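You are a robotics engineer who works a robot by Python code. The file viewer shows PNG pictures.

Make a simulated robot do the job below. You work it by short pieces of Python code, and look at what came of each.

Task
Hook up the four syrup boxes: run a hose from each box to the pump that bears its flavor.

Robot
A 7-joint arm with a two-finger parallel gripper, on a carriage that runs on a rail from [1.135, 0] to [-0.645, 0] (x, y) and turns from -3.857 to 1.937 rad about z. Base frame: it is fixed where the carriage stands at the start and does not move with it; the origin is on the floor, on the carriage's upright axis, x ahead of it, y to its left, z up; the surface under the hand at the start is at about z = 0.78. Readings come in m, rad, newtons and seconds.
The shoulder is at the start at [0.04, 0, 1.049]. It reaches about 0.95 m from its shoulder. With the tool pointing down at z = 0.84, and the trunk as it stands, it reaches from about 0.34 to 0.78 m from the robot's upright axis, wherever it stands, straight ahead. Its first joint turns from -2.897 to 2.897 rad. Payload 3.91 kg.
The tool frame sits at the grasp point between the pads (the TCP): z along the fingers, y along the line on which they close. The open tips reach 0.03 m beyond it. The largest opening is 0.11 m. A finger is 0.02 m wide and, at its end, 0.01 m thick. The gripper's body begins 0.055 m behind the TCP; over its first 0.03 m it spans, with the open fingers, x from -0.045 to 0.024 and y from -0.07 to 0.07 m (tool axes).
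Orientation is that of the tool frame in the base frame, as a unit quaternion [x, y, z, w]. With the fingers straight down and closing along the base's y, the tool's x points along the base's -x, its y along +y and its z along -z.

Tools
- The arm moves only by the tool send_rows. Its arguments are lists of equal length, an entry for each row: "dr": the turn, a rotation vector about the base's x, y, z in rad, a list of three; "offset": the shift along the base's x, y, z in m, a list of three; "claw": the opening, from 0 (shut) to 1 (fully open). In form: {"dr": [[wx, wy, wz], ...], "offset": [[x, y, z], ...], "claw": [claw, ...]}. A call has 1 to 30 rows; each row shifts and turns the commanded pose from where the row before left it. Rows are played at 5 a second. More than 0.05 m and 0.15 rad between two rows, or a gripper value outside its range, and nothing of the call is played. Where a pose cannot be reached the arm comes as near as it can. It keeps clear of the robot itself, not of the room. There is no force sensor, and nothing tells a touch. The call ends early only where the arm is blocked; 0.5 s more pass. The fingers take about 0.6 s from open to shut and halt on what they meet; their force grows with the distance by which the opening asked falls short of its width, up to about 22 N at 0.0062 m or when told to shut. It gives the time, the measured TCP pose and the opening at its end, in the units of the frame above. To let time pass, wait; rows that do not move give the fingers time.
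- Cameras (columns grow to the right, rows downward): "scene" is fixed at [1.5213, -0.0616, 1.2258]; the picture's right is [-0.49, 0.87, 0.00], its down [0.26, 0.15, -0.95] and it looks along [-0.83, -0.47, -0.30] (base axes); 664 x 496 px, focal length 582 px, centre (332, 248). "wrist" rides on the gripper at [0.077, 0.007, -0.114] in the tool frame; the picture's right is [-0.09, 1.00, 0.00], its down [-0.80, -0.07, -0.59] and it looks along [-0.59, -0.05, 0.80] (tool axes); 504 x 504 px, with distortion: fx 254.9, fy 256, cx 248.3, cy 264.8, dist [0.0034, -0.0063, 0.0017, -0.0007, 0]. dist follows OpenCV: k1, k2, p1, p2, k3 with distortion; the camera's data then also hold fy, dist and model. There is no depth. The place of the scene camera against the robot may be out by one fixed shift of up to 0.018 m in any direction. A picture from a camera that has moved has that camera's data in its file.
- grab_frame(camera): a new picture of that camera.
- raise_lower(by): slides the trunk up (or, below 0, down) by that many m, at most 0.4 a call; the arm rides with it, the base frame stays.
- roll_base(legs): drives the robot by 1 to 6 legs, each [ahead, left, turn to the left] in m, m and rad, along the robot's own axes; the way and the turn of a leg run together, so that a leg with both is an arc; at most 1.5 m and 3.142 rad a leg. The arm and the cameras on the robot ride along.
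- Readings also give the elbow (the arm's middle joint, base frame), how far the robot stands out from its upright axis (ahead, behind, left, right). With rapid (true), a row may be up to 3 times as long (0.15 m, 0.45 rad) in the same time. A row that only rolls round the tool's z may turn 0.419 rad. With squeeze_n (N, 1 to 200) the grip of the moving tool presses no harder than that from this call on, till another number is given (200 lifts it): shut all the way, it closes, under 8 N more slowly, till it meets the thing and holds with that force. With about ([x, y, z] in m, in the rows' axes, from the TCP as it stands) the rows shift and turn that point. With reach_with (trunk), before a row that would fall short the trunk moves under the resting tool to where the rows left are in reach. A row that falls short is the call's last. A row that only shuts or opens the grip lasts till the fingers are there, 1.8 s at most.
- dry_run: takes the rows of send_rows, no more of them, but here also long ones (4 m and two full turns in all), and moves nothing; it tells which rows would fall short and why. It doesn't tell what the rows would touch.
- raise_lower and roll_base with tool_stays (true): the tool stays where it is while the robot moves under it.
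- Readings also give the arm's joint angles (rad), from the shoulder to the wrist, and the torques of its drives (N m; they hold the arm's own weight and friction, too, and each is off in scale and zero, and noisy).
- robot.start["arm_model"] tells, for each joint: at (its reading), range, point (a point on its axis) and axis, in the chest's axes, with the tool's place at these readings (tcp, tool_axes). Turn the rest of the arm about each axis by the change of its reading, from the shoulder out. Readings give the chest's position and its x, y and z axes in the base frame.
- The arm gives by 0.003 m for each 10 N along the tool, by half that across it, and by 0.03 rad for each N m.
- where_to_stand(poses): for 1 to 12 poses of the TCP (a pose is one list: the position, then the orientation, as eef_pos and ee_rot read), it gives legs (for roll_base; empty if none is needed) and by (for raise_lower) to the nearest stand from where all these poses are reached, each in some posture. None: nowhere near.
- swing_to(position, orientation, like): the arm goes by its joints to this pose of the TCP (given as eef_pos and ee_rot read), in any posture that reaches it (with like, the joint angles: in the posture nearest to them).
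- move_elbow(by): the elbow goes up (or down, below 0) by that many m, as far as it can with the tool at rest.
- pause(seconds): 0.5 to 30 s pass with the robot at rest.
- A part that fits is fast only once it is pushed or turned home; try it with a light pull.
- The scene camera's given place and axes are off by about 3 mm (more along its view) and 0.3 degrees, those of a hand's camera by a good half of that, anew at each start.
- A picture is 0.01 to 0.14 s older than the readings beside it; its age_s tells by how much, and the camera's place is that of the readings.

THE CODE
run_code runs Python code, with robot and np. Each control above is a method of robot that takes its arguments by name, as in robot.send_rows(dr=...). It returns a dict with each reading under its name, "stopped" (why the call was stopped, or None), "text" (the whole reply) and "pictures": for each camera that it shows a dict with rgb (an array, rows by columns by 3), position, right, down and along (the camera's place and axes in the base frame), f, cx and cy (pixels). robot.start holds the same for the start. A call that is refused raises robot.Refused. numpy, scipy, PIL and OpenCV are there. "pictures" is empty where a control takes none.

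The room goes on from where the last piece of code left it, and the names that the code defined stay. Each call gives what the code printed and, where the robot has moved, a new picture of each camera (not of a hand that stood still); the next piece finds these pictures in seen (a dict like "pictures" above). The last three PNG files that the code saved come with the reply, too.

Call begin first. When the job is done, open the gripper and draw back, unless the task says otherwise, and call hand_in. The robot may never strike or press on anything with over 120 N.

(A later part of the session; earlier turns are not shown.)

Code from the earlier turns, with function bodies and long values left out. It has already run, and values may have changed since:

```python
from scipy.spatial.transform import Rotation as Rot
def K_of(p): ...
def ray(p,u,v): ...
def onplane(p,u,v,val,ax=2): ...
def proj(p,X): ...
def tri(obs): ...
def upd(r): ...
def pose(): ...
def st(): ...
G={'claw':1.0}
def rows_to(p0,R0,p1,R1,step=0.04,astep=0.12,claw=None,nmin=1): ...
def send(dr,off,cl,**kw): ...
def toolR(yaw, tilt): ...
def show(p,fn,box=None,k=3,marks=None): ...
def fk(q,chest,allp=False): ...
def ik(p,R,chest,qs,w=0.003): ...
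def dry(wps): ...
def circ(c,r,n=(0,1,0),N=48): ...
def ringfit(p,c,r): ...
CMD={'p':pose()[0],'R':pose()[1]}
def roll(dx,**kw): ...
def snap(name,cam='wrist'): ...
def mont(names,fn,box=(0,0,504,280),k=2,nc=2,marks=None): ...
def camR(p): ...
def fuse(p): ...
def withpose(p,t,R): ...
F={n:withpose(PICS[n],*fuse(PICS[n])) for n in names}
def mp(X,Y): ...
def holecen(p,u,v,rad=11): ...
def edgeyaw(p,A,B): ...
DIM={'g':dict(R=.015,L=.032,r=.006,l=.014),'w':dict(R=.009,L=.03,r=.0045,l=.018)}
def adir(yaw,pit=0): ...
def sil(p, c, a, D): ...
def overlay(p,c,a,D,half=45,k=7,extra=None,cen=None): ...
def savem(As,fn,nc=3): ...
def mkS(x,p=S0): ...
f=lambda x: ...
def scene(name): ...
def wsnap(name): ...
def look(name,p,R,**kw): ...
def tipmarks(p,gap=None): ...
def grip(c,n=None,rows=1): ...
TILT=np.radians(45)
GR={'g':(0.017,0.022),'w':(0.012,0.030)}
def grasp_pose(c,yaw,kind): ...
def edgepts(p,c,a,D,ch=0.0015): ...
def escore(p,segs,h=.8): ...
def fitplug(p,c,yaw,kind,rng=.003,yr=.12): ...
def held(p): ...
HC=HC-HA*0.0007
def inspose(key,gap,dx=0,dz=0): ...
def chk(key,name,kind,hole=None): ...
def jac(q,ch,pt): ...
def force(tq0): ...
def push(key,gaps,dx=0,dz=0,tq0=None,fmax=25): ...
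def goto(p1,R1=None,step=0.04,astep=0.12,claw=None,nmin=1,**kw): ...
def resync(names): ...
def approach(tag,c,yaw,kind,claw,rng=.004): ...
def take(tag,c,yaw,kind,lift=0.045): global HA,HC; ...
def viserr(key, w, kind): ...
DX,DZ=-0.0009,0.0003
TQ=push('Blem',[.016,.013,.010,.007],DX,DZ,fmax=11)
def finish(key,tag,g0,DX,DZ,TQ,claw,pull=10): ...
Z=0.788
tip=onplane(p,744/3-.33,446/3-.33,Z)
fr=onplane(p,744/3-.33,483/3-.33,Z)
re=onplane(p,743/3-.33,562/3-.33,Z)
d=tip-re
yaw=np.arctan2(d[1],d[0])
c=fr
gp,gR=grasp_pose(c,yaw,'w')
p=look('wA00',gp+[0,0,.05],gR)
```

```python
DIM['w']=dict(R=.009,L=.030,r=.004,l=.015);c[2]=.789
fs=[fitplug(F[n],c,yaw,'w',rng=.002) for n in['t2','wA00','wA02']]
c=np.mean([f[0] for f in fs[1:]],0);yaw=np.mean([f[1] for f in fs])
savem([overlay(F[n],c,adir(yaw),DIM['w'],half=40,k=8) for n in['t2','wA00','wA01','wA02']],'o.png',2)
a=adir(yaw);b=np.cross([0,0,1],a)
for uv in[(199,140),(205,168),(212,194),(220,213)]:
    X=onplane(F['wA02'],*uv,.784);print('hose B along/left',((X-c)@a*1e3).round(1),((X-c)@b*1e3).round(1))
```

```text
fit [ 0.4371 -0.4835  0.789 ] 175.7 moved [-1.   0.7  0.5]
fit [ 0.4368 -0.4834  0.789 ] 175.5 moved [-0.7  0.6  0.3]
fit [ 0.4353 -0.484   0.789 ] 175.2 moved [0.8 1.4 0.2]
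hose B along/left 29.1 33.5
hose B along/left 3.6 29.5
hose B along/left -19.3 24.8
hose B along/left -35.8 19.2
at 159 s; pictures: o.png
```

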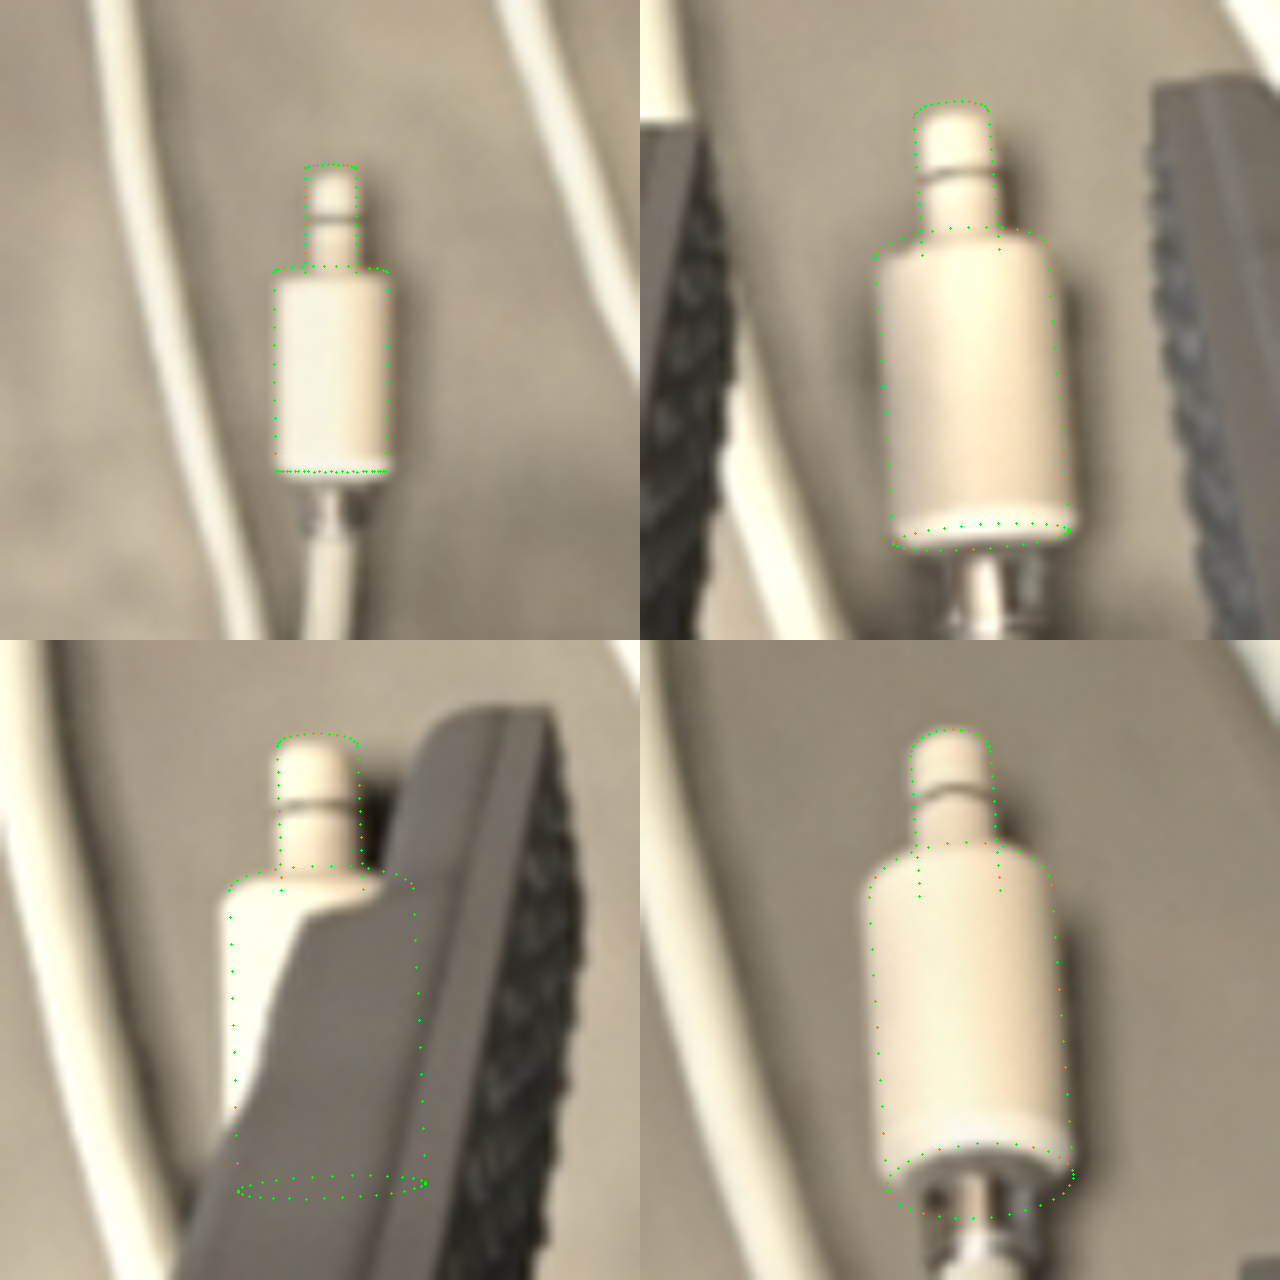

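```python
GR['w']=(0.0125,0.0295);resync(['wA00','wA01','wA02'])
gp,gR=grasp_pose(c,yaw,'w')
p=look('wA1',gp+[0,0,.02],gR,claw=0.215,step=.015)
c,yaw=fitplug(p,c,yaw,'w',rng=.002);t,R=p['T'];print(R.inv().apply(c-t),p['gap'])
savem([overlay(p,c,adir(yaw),DIM['w'],half=50,k=8)],'o.png')
```

```text
resync mm [-0.9 -0.8 -0.2]
wA1 tcp-cmd [ 0.5  0.8 -0.6] cam-cmd [ 2.   0.1 -0.4] fk-cmd [ 0.9 -0.9  0.5] rot [-0.005 -0.     0.003]
fit [ 0.437  -0.4841  0.789 ] 174.9 moved [-1.   0.3 -0.3]
[-0.0052 -0.0001  0.0525] 0.0238
at 160 s; pictures: scene, wrist, o.png
```

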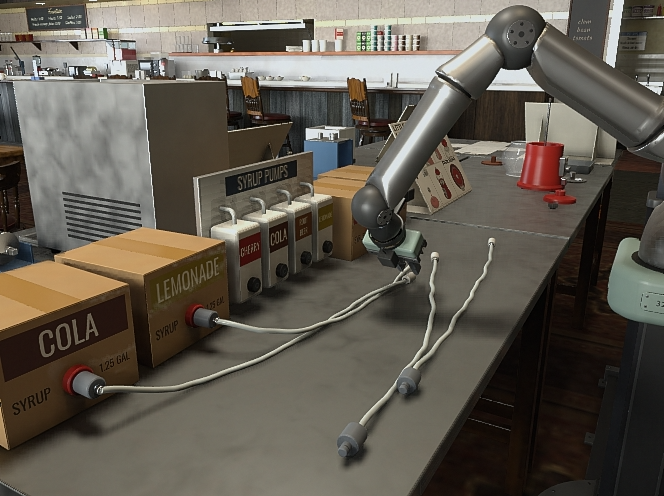

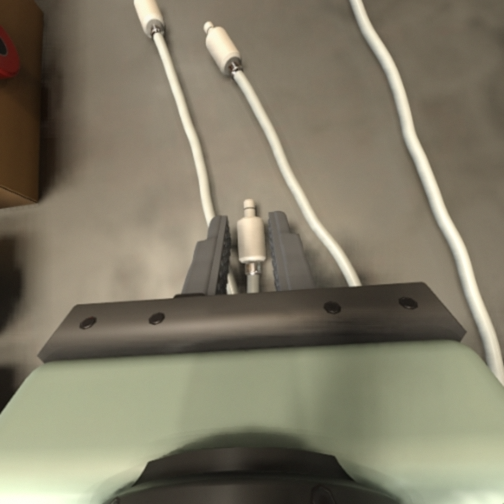

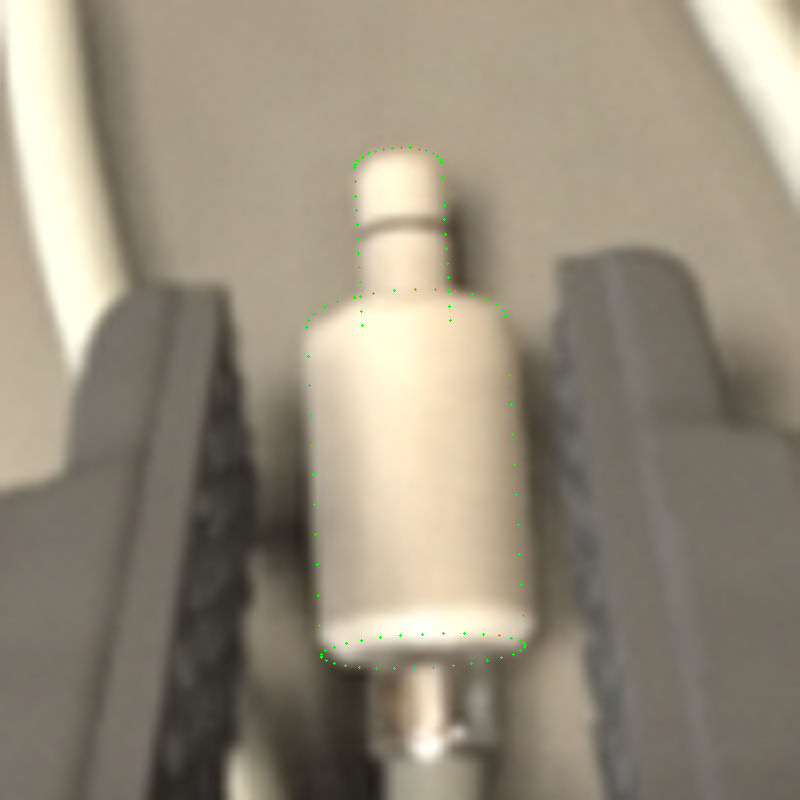

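```python
take('wA',c,yaw,'w');st()
```

```text
wA2 tcp-cmd [0.  0.3 4. ] cam-cmd [0.7 2.1 3.8] fk-cmd [ 0.5 -0.9  4. ] rot [-0.012  0.011  0.011]
gap 0.0175
wA3 tcp-cmd [ 0.3 -1.4  3.9] cam-cmd [ 1.8 -0.4  3.1] fk-cmd [ 0.7 -1.8  3.8] rot [-0.015  0.008  0.008]
fit [ 0.4367 -0.4854  0.789 ] 173.6 moved [ 0.1  1.3 -0.8]
HC [0.006  0.0001 0.0412] [0.7012 0.     0.7123]
wA4 tcp-cmd [ 0.9  0.  -0.7] cam-cmd [ 1.7  1.6 -1. ] fk-cmd [ 0.3 -0.7 -0.8] rot [-0.002 -0.     0.009]
t 165.4 pos [0.4711, -0.487, 0.8542] rot [0.037, 0.923, 0.014, -0.382] gap 0.0175 
 q [1.227, 0.843, 0.106, 1.693, -0.806, 1.215, -0.525] tq [0.05, -21.75, -0.04, -6.53, -0.58, 0.68, -0.05] 
 base [0.3519, -0.0016, -0.002] chest [0.3519, -0.0015, 1.0475] elbow [0.4992, -0.2895, 1.2712]
at 165 s; pictures: scene, wrist, o1.png
```

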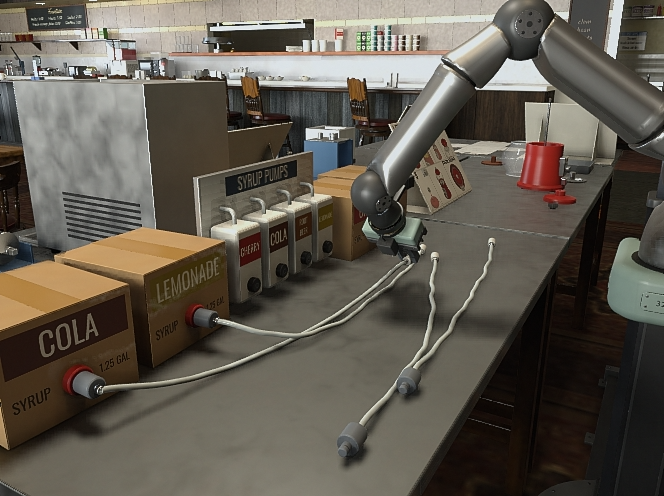

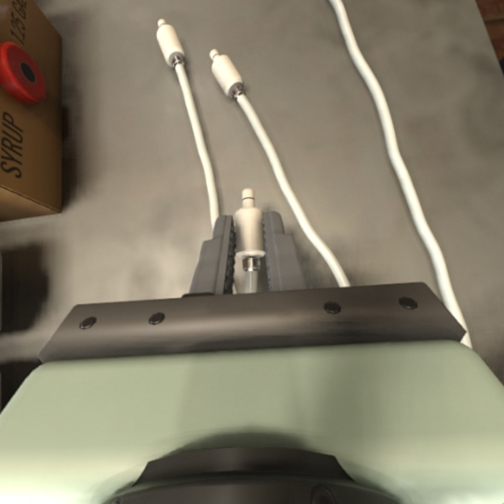

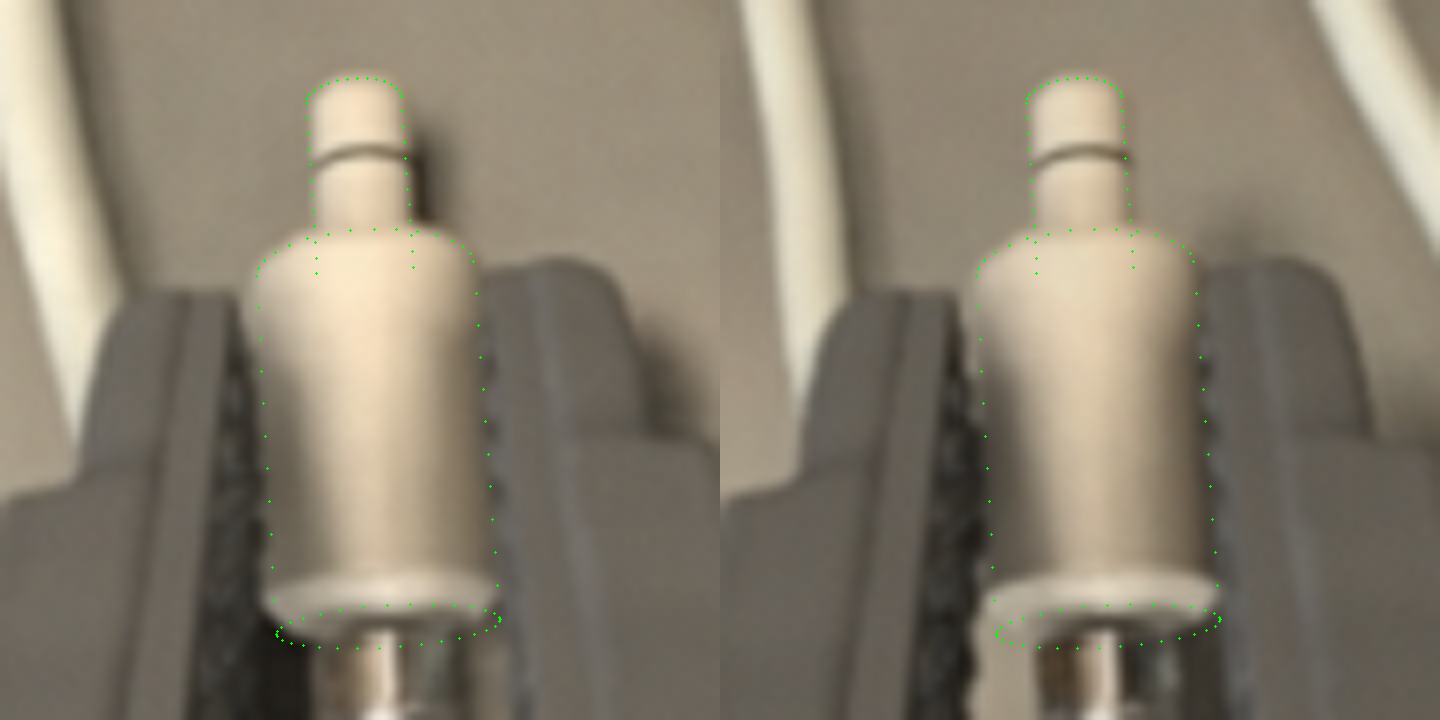

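```python
DIM['w']=dict(R=.0095,L=.030,r=.004,l=.015)
yaw=np.radians(190);R=toolR(yaw,TILT);c=np.array([0.445,-0.555,0.7895])
goto(c+[0,0,.04]-R.apply(HC),R,step=.012)
goto(c+[0,0,.0005]-R.apply(HC),R,step=.007)
grip(0.3,rows=2)
gp,gR=grasp_pose(c,yaw,'w')
p=look('wA5',gp+[0,0,.02],gR,step=.008)
c,yaw=fitplug(p,c,yaw,'w',rng=.004,yr=.25)
savem([overlay(p,c,adir(yaw),DIM['w'],half=50,k=8)],'o.png')
```

```text
gap 0.0328
wA5 tcp-cmd [ 1.3 -0.7 -0.1] cam-cmd [ 1.3  0.2 -0.5] fk-cmd [ 0.9  0.2 -0.3] rot [-0.002 -0.005  0.008]
fit [ 0.4411 -0.5565  0.7895] 192.6 moved [4.1 0.8 1.5]
at 170 s; pictures: scene, wrist, o.png
```

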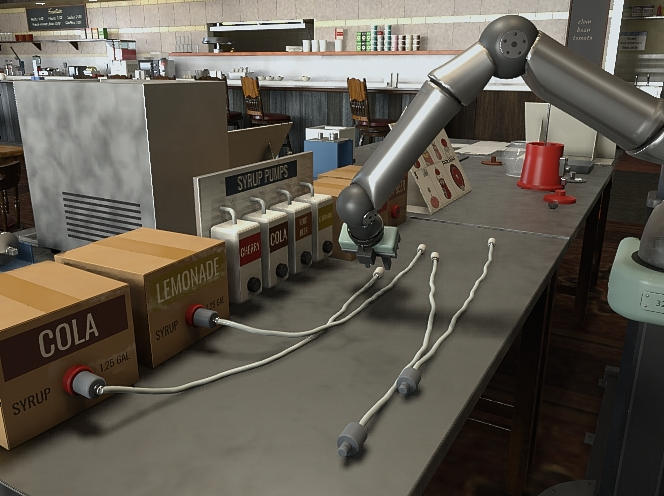

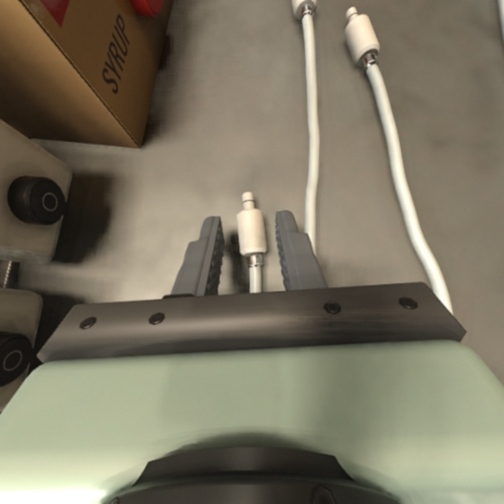

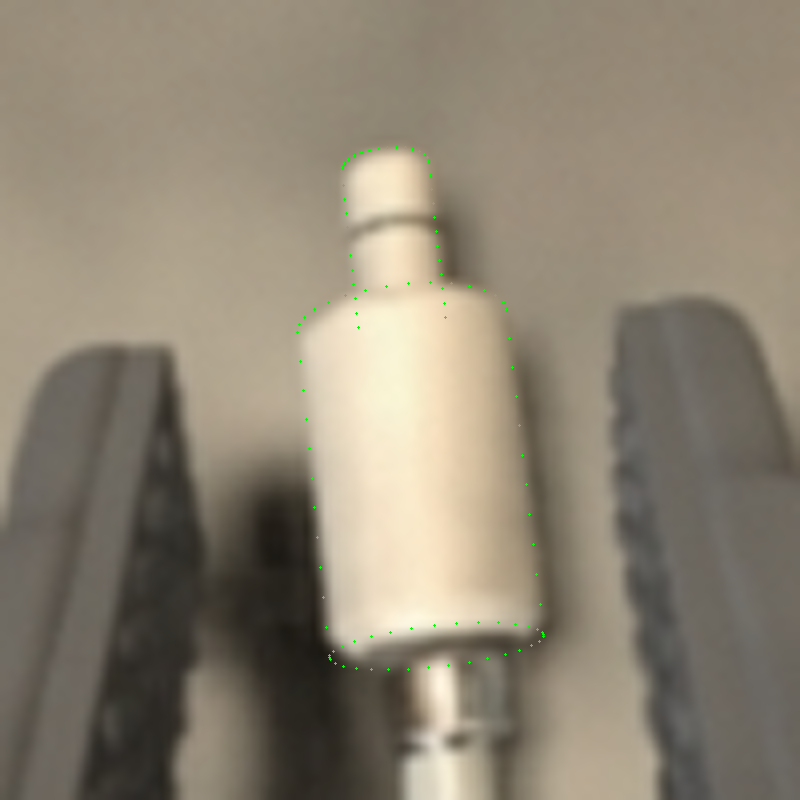

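```python
GR['w']=(0.0135,0.029)
grip(0.26)
take('wAb',c,yaw,'w');st()
```

```text
gap 0.0284
wAb2 tcp-cmd [ 0.2 -0.3  0.8] cam-cmd [ 1.  -0.5  0. ] fk-cmd [0.4 0.4 0. ] rot [-0.002 -0.003  0.01 ]
gap 0.018
wAb3 tcp-cmd [ 0.1 -0.3  0.7] cam-cmd [ 1.  -0.5  0. ] fk-cmd [0.4 0.4 0. ] rot [-0.002 -0.003  0.01 ]
fit [ 0.44   -0.5577  0.7895] 193.3 moved [1.3 0.9 0.4]
HC [0.0102 0.0001 0.0396] [0.7086 0.     0.7056]
wAb4 tcp-cmd [ 0.6 -0.6 -0.8] cam-cmd [1.1 0.4 0.1] fk-cmd [-0.2  0.4 -0.5] rot [-0.002 -0.003  0.01 ]
t 175.9 pos [0.4749, -0.5496, 0.8543] rot [-0.106, 0.918, -0.045, -0.379] gap 0.018 
 q [1.232, 0.871, 0.098, 1.625, -0.988, 1.105, -0.709] tq [-0.12, -22.65, -0.13, -7.29, -0.66, 0.55, -0.05] 
 base [0.3519, -0.0016, -0.002] chest [0.3517, 0.0001, 1.0474] elbow [0.5005, -0.2973, 1.2604]
at 176 s; pictures: scene, wrist, o1.png
```

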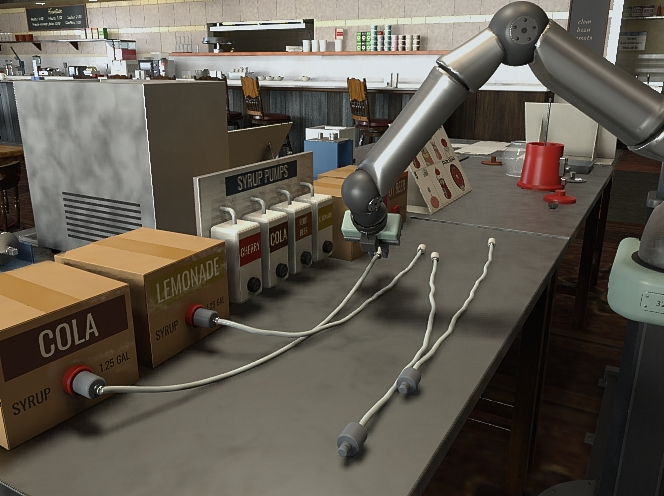

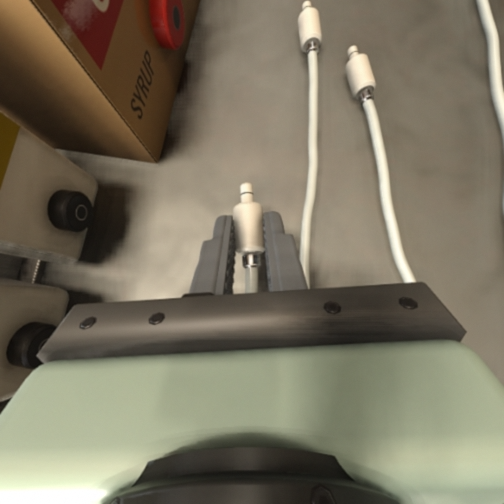

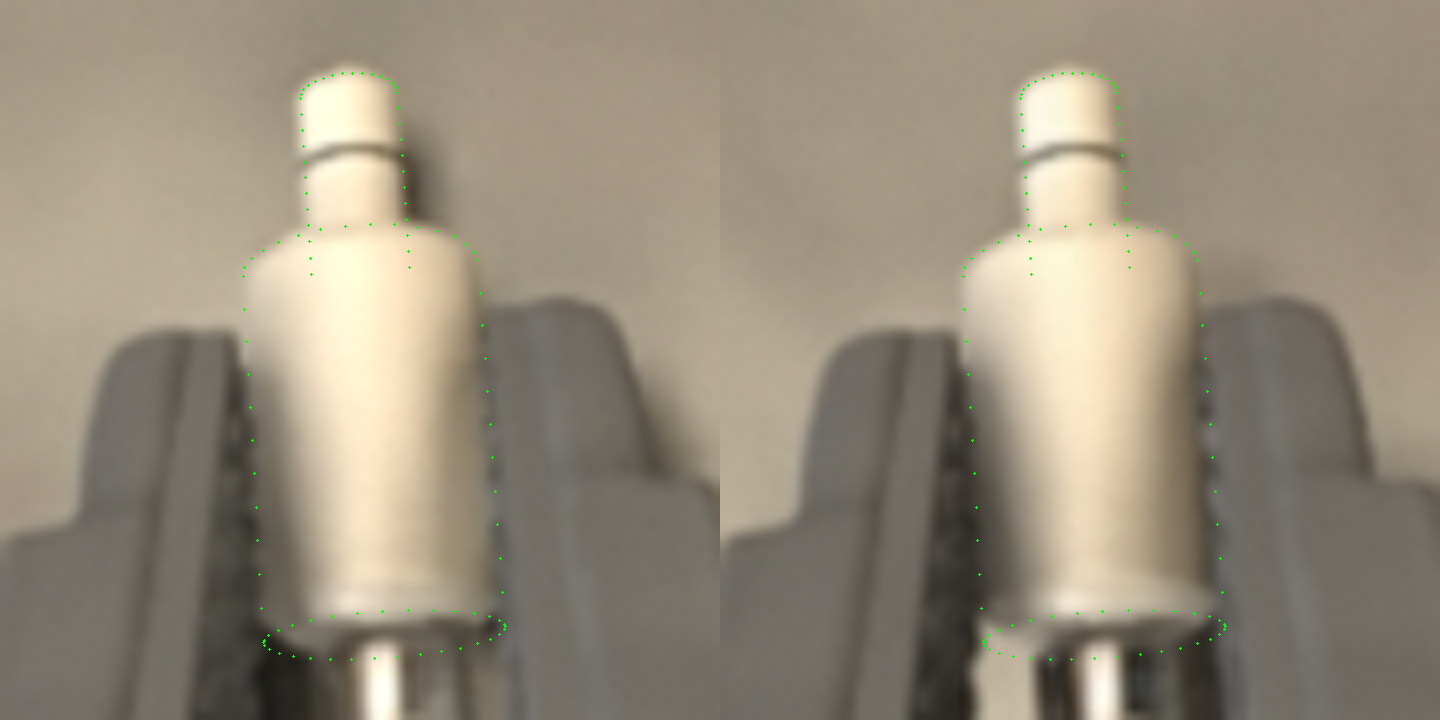

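```python
CMD['R']=Rot.from_rotvec([-0.001,-0.002,0.006])*CMD['R']
def carry(c,yawdeg,tilt=None,**kw):
    R=toolR(np.radians(yawdeg),TILT if tilt is None else np.radians(tilt));return goto(np.array(c)-R.apply(HC),R,**{**dict(step=.015,astep=.1),**kw})
carry([0.52,-0.54,0.84],235)
carry([0.64,-0.57,0.84],270)
w=look('jA00',*inspose('Pcola',0.05),step=.01);print(viserr('Pcola',w,'w'))
goto(*inspose('Pcola',0.032),step=.005)
w,s=chk('Pcola','jA0','w');e=viserr('Pcola',w,'w');print(e);st()
```

```text
jA00 tcp-cmd [ 0.8 -0.7 -1.3] cam-cmd [-0.7 -0.8 -0.7] fk-cmd [-0.5 -1.5 -2. ] rot [-0.003 -0.     0.003]
hole px [244.1 137.6] pred [243.2 137.1] hole seen along/left mm -0.4 -0.6
(np.float64(0.0006738197842993697), np.float64(-0.001112293027110467), np.float64(0.0485998817020139))
jA0 tcp-cmd [ 0.7 -1.  -0.1] cam-cmd [-0.1 -0.4 -0.3] fk-cmd [-0.1 -1.  -2. ] rot [-0.003 -0.     0.003]
face gap mm 31.2 tip left/up mm 0.4 -0.6 axis err [0.2 0.3] tq [-0.21, -22.7, -0.05, -7.55, -0.36, 0.57, -0.06]
hole px [245.6 162.6] pred [245.2 162.1] hole seen along/left mm -0.4 -0.2
(np.float64(0.0006227207144546841), np.float64(-0.0005626435551748799), np.float64(0.030839452881966656))
t 183.9 pos [0.641, -0.6052, 0.851] rot [0.654, -0.652, 0.272, 0.271] gap 0.018 
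 q [1.126, 0.815, 0.066, 1.78, -2.019, 0.417, -0.763] tq [-0.21, -22.7, -0.05, -7.55, -0.36, 0.57, -0.06] 
 base [0.3519, -0.0016, -0.002] chest [0.3517, -0.0007, 1.048] elbow [0.5267, -0.2705, 1.281]
at 184 s; pictures: scene, wrist, o.png
```

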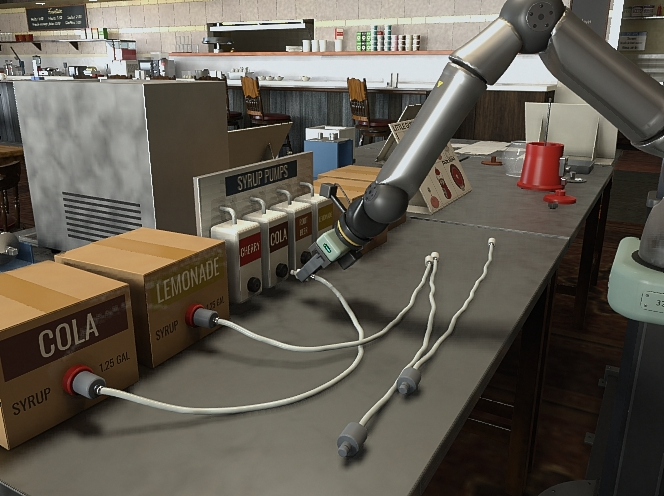

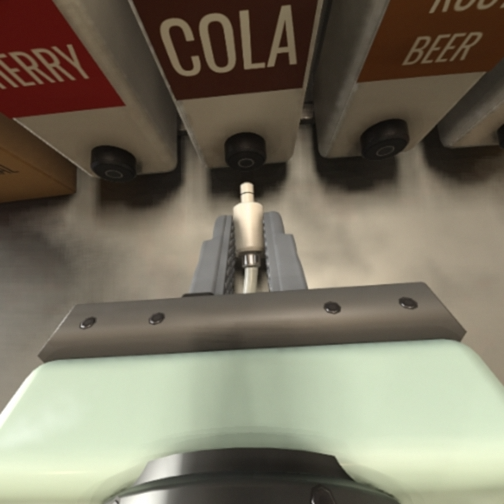

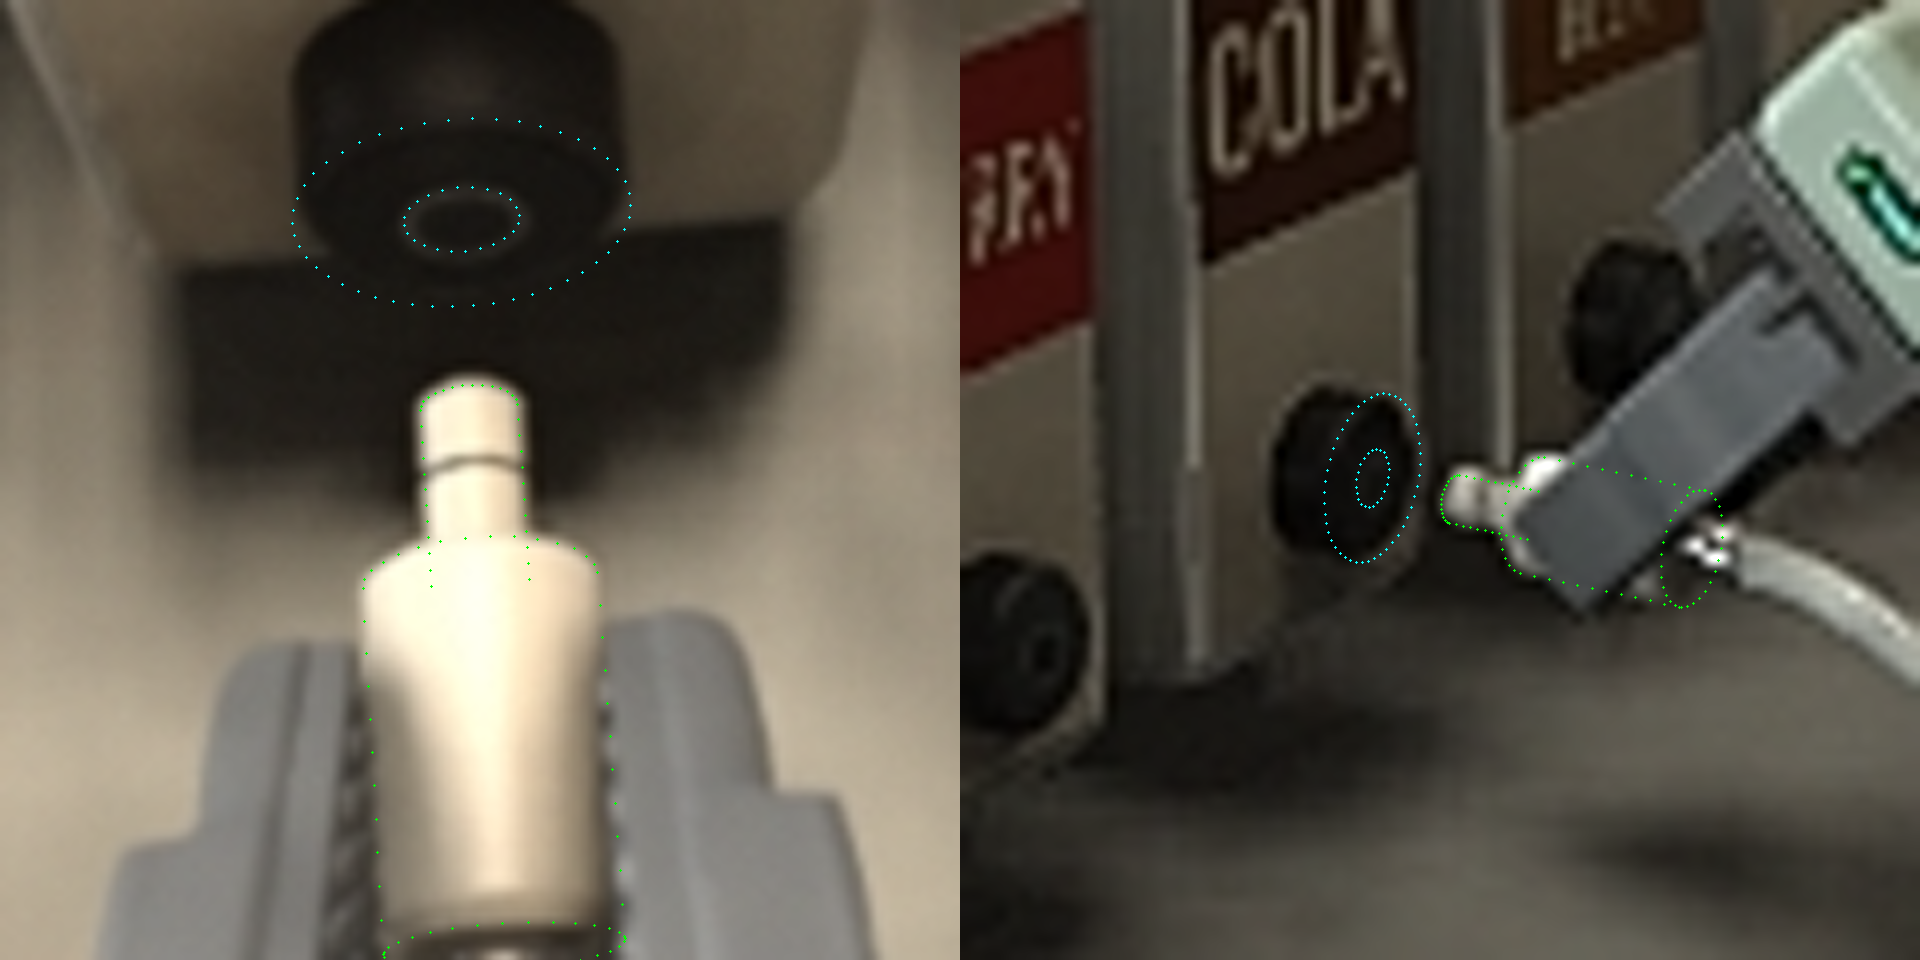

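```python
def insert(key,tag,kind,DX,DZ):
    global TQ
    goto(*inspose(key,0.020,DX,DZ),step=.004);upd(robot.pause(seconds=.5))
    TQ=push(key,[.016,.013,.010,.007],DX,DZ,fmax=11)
    if abs(force(TQ)[1])<11:
        for g in [.004,.002,0,-.002,-.003,-.004,-.005,-.006,-.007,-.008]:
            push(key,[g],DX,DZ,TQ)
            if abs(force(TQ)[1])>22: break
        G['g']=g
    return chk(key,tag+'3',kind)
DX,DZ=-0.0007,0.0007
w,s=insert('Pcola','jA','w',DX,DZ)
```

```text
cmd 16.0 meas 16.2 left -1.6 up 0.1  F along 1.0 left 0.2 up -0.4 0.018
cmd 13.0 meas 12.8 left -0.6 up -1.0  F along 1.9 left -0.1 up 0.2 0.018
cmd 10.0 meas 10.8 left -1.3 up -2.0  F along 3.6 left 0.2 up 2.4 0.018
cmd 7.0 meas 6.3 left -0.9 up -1.4  F along 3.7 left 0.2 up 2.5 0.018
cmd 4.0 meas 5.6 left -0.1 up -1.8  F along 8.7 left 1.4 up 0.8 0.018
cmd 2.0 meas 4.8 left -0.5 up -2.1  F along 12.3 left 1.4 up 0.1 0.018
cmd 0.0 meas 2.6 left -0.5 up -1.9  F along 14.7 left 1.9 up -1.0 0.018
cmd -2.0 meas 0.6 left -0.5 up -1.8  F along 14.0 left 1.6 up -0.2 0.018
cmd -3.0 meas -0.1 left -0.4 up -1.7  F along 13.3 left 1.4 up 1.0 0.018
cmd -4.0 meas 0.2 left 0.3 up -1.9  F along 13.3 left 0.6 up 1.0 0.018
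cmd -5.0 meas -0.0 left -0.1 up -2.7  F along 20.6 left 4.0 up -1.7 0.018
cmd -6.0 meas -0.3 left -0.2 up -2.4  F along 24.4 left 4.3 up -2.3 0.018
jA3 tcp-cmd [ 0.7  5.9 -1.8] cam-cmd [ 0.8  5.1 -1.3] fk-cmd [-0.2  4.9 -3.7] rot [ 0.014 -0.     0.006]
face gap mm -0.5 tip left/up mm 0.0 -2.1 axis err [ 0.3 -0.5] tq [4.13, -27.41, -2.44, -17.06, -1.3, 1.69, -0.1]
at 193 s; pictures: scene, wrist, o.png
```

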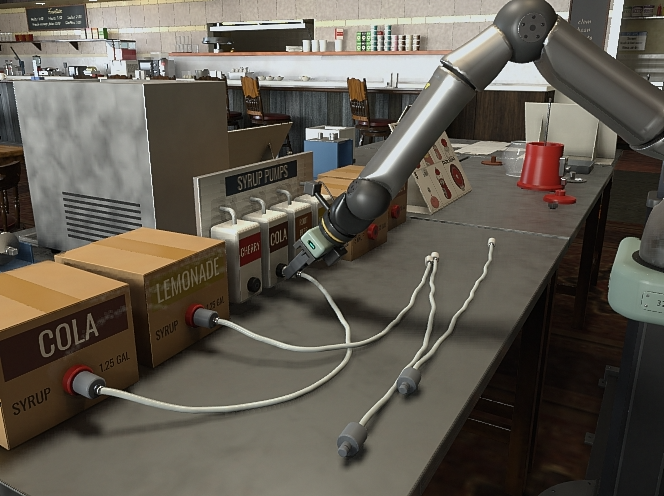

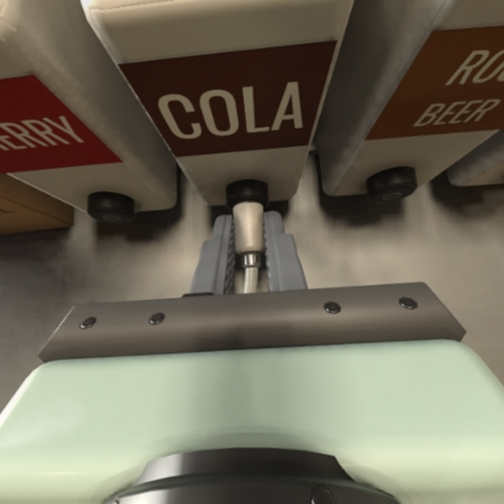

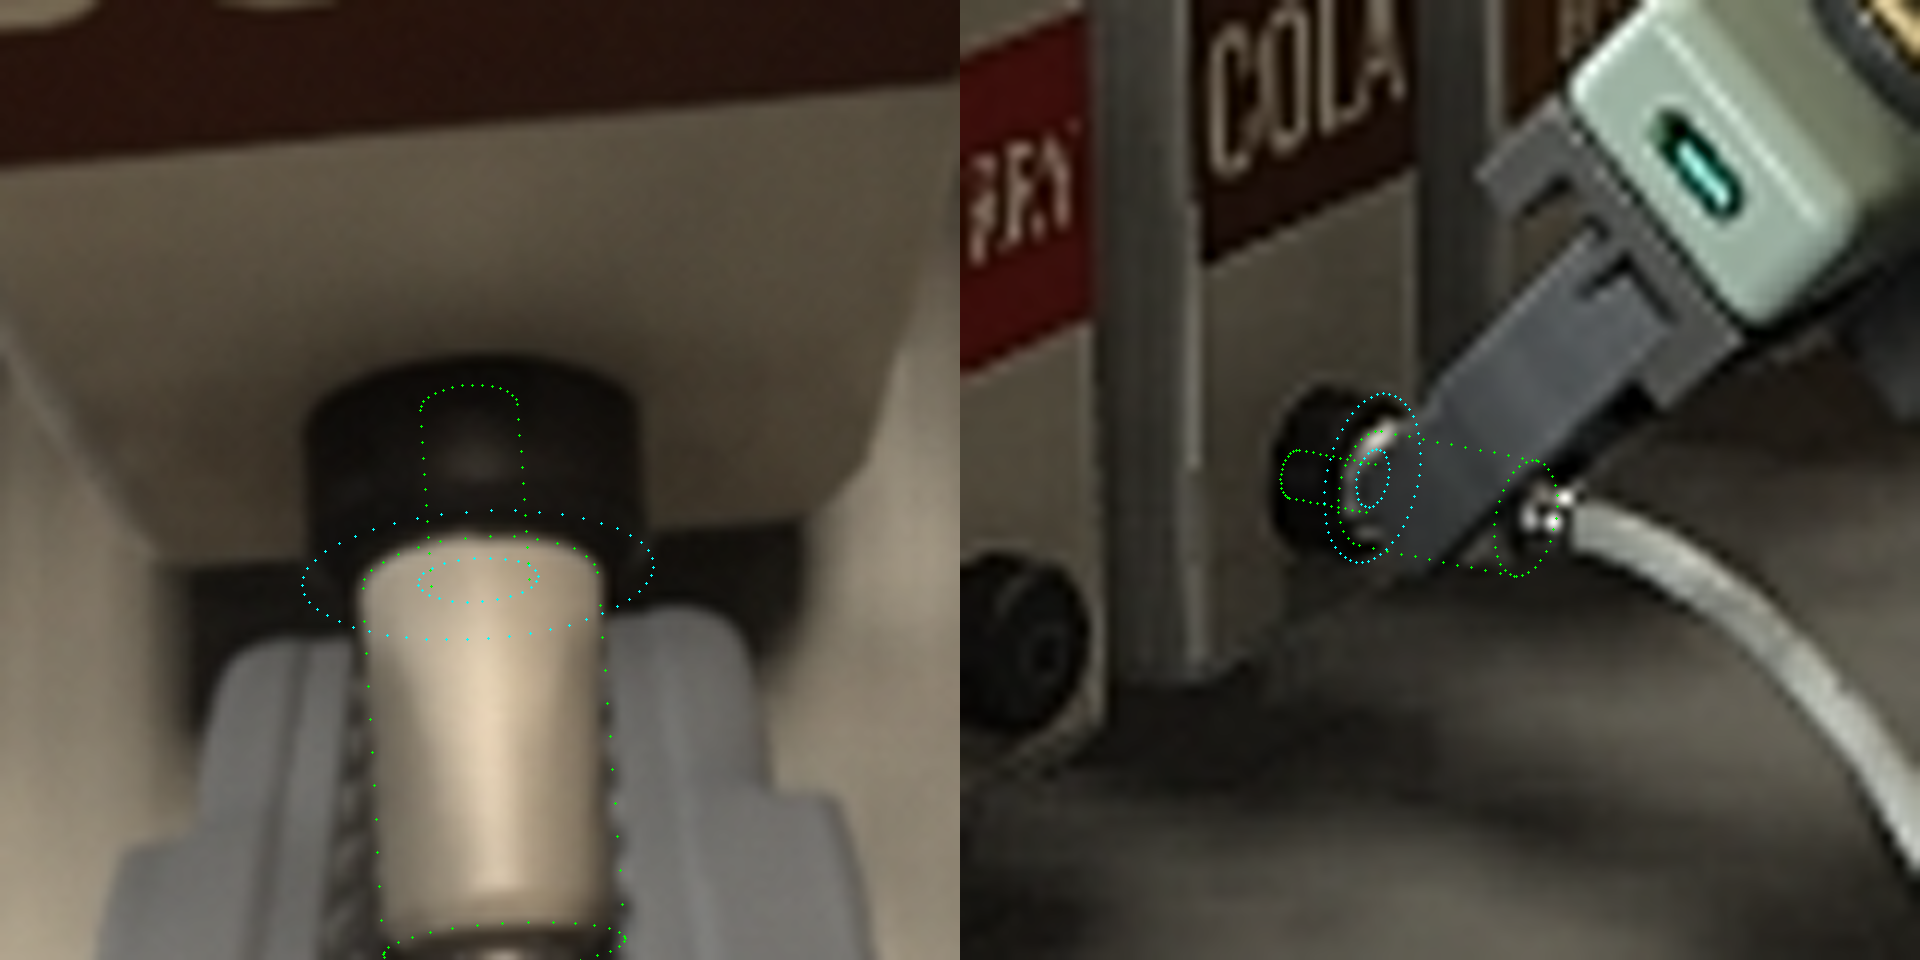

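```python
finish('Pcola','jA',G['g'],DX,DZ,TQ,0.28)
goto(CMD['p']+[0,0.06,0.08])
goto([0.42,-0.49,0.93],toolR(np.radians(185),np.radians(35)));upd(robot.pause(seconds=.5))
p=wsnap('t3');show(p,'o2.png',box=(0,0,504,300),k=3);st()
```

```text
jA4 tcp-cmd [ 0.7  5.9 -1.8] cam-cmd [ 0.8  5.1 -1.3] fk-cmd [-0.2  4.9 -3.7] rot [ 0.014 -0.     0.006]
cmd -3.0 meas -0.3 left -0.3 up -2.4  F along 9.9 left 1.0 up 2.0 0.018
cmd 0.0 meas 0.1 left -0.6 up -1.0  F along 3.3 left -0.8 up 3.2 0.018
cmd 1.5 meas 0.3 left -0.4 up -1.1  F along -2.4 left -2.5 up 4.2 0.018
cmd 3.0 meas 0.2 left -0.8 up -1.2  F along -6.9 left -2.9 up 5.0 0.018
cmd 4.5 meas 0.1 left -0.2 up -1.2  F along -9.9 left -4.3 up 5.5 0.018
jA5 tcp-cmd [ 0.5 -4.2 -2.3] cam-cmd [ 0.8 -3.7 -3.4] fk-cmd [-0.5 -4.3 -2.3] rot [-0.003 -0.001  0.008]
cmd -2.5 meas 0.2 left -0.4 up -1.6  F along 10.7 left 1.0 up 0.1 0.018
gap 0.0308
jA6 tcp-cmd [-0.2  0.7 -0.1] cam-cmd [ 0.4  0.4 -0.2] fk-cmd [-1.   0.  -0.7] rot [-0.001 -0.006  0.007]
t3 tcp-cmd [-0.6 -1.5 -0.7] cam-cmd [ 0.5 -0.4 -1.7] fk-cmd [-1.6 -0.6 -1.4] rot [-0.003  0.001  0.002]
t 204.1 pos [0.4194, -0.4914, 0.9294] rot [-0.042, 0.953, -0.015, -0.301] gap 0.0308 
 q [1.262, 0.576, -0.021, 1.861, -0.73, 0.984, -0.866] tq [-0.36, -18.91, -0.52, -7.48, -0.59, 0.39, -0.06] 
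 base [0.3519, -0.0016, -0.002] chest [0.3518, -0.0003, 1.0479] elbow [0.465, -0.2279, 1.3464]
at 204 s; pictures: scene, wrist, o.png, o2.png
```

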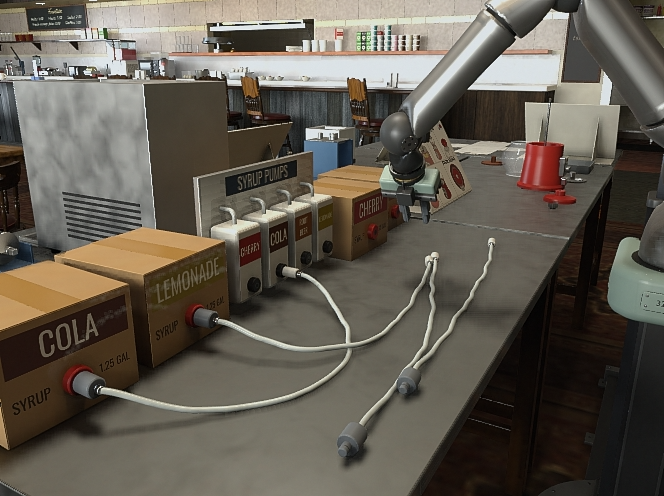

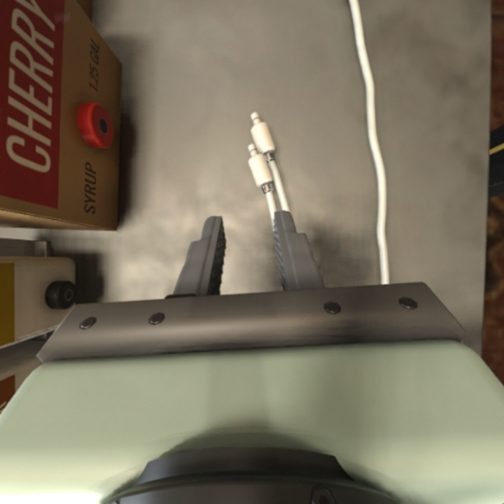

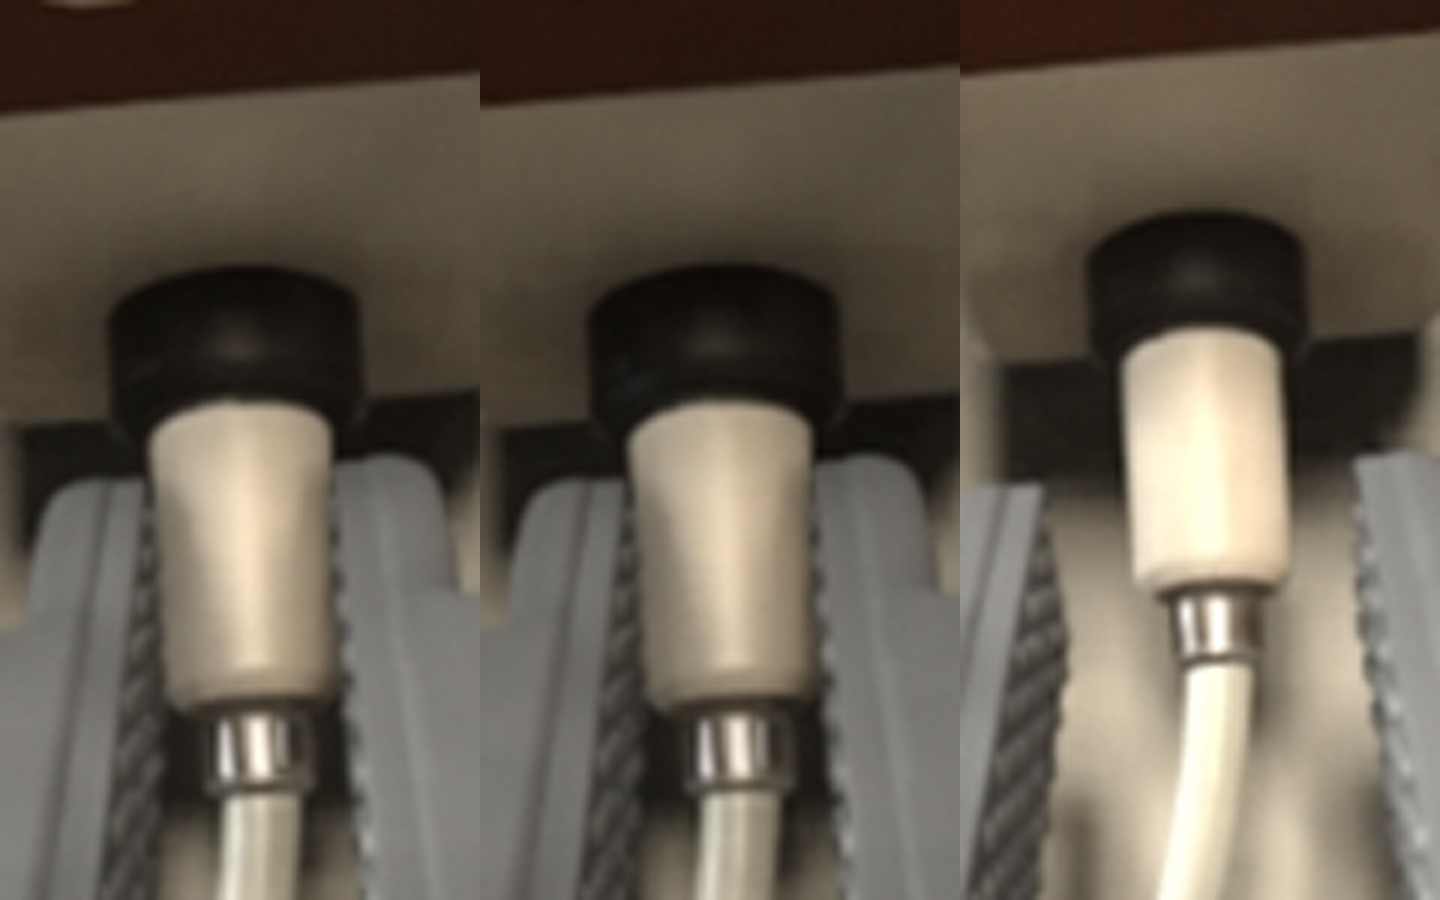

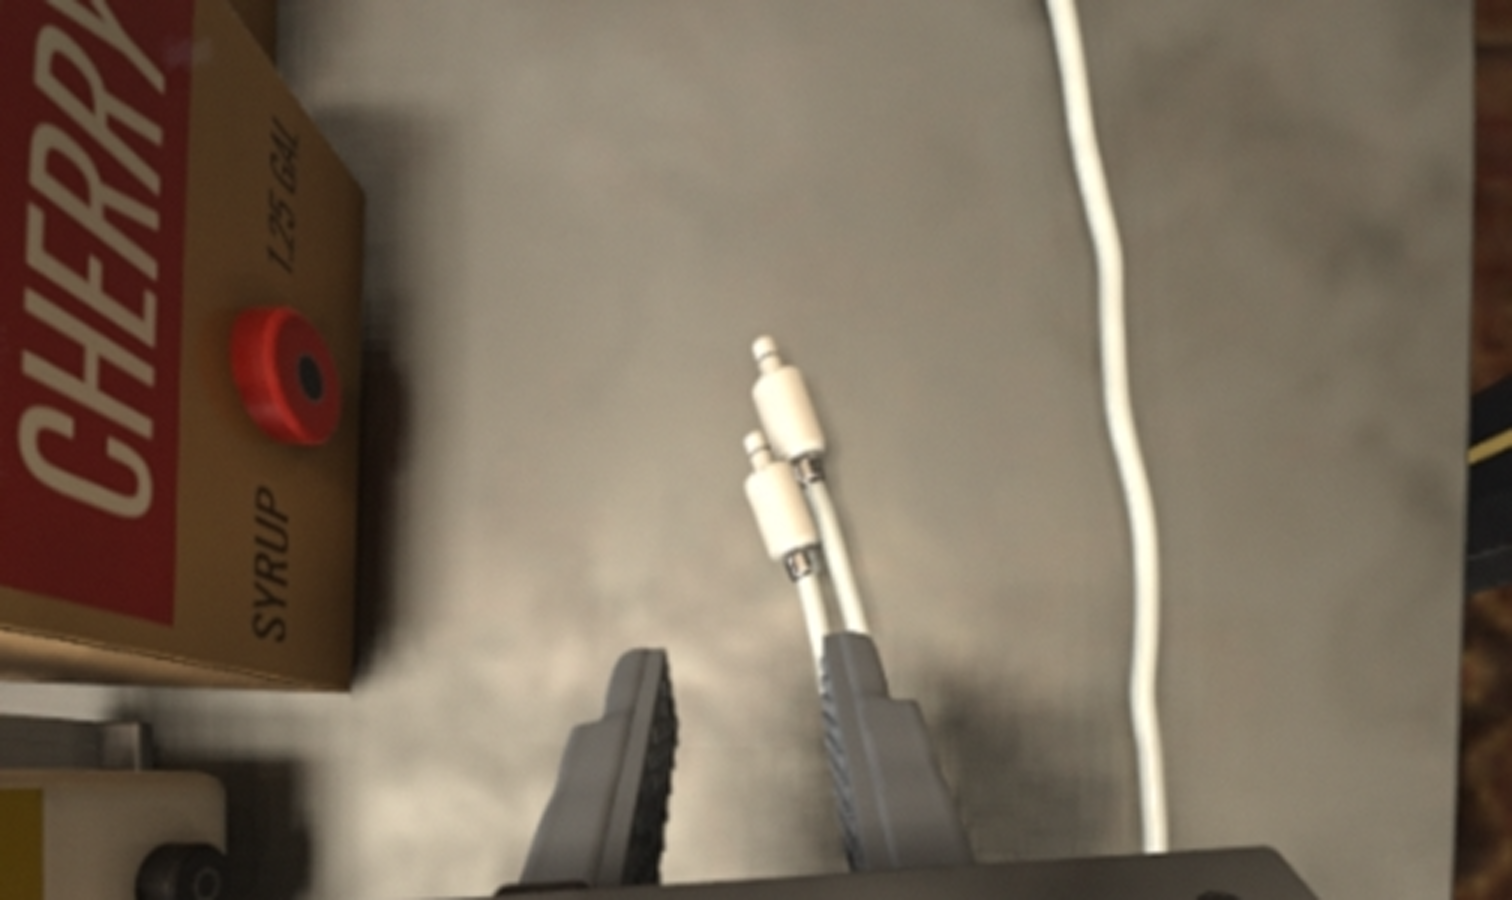

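```python
p=look('t4',[0.55,-0.46,0.95],toolR(np.radians(195),np.radians(15)),claw=1)
show(p,'o2.png',box=(0,0,504,300),k=3);st()
```

```text
t4 tcp-cmd [ 0.4  0.8 -1.6] cam-cmd [ 0.6  1.2 -0.1] fk-cmd [-0.8  0.1 -1. ] rot [-0.004  0.001  0.002]
t 205.9 pos [0.5505, -0.4592, 0.9484] rot [-0.13, 0.983, -0.019, -0.13] gap 0.11 
 q [1.278, 0.476, 0.183, 1.868, -0.443, 0.902, -1.079] tq [-0.02, -17.62, 0.24, -8.3, -0.33, 0.11, -0.04] 
 base [0.3519, -0.0016, -0.002] chest [0.3518, -0.0003, 1.0479] elbow [0.4567, -0.1956, 1.3677]
at 206 s; pictures: scene, wrist, o2.png
```

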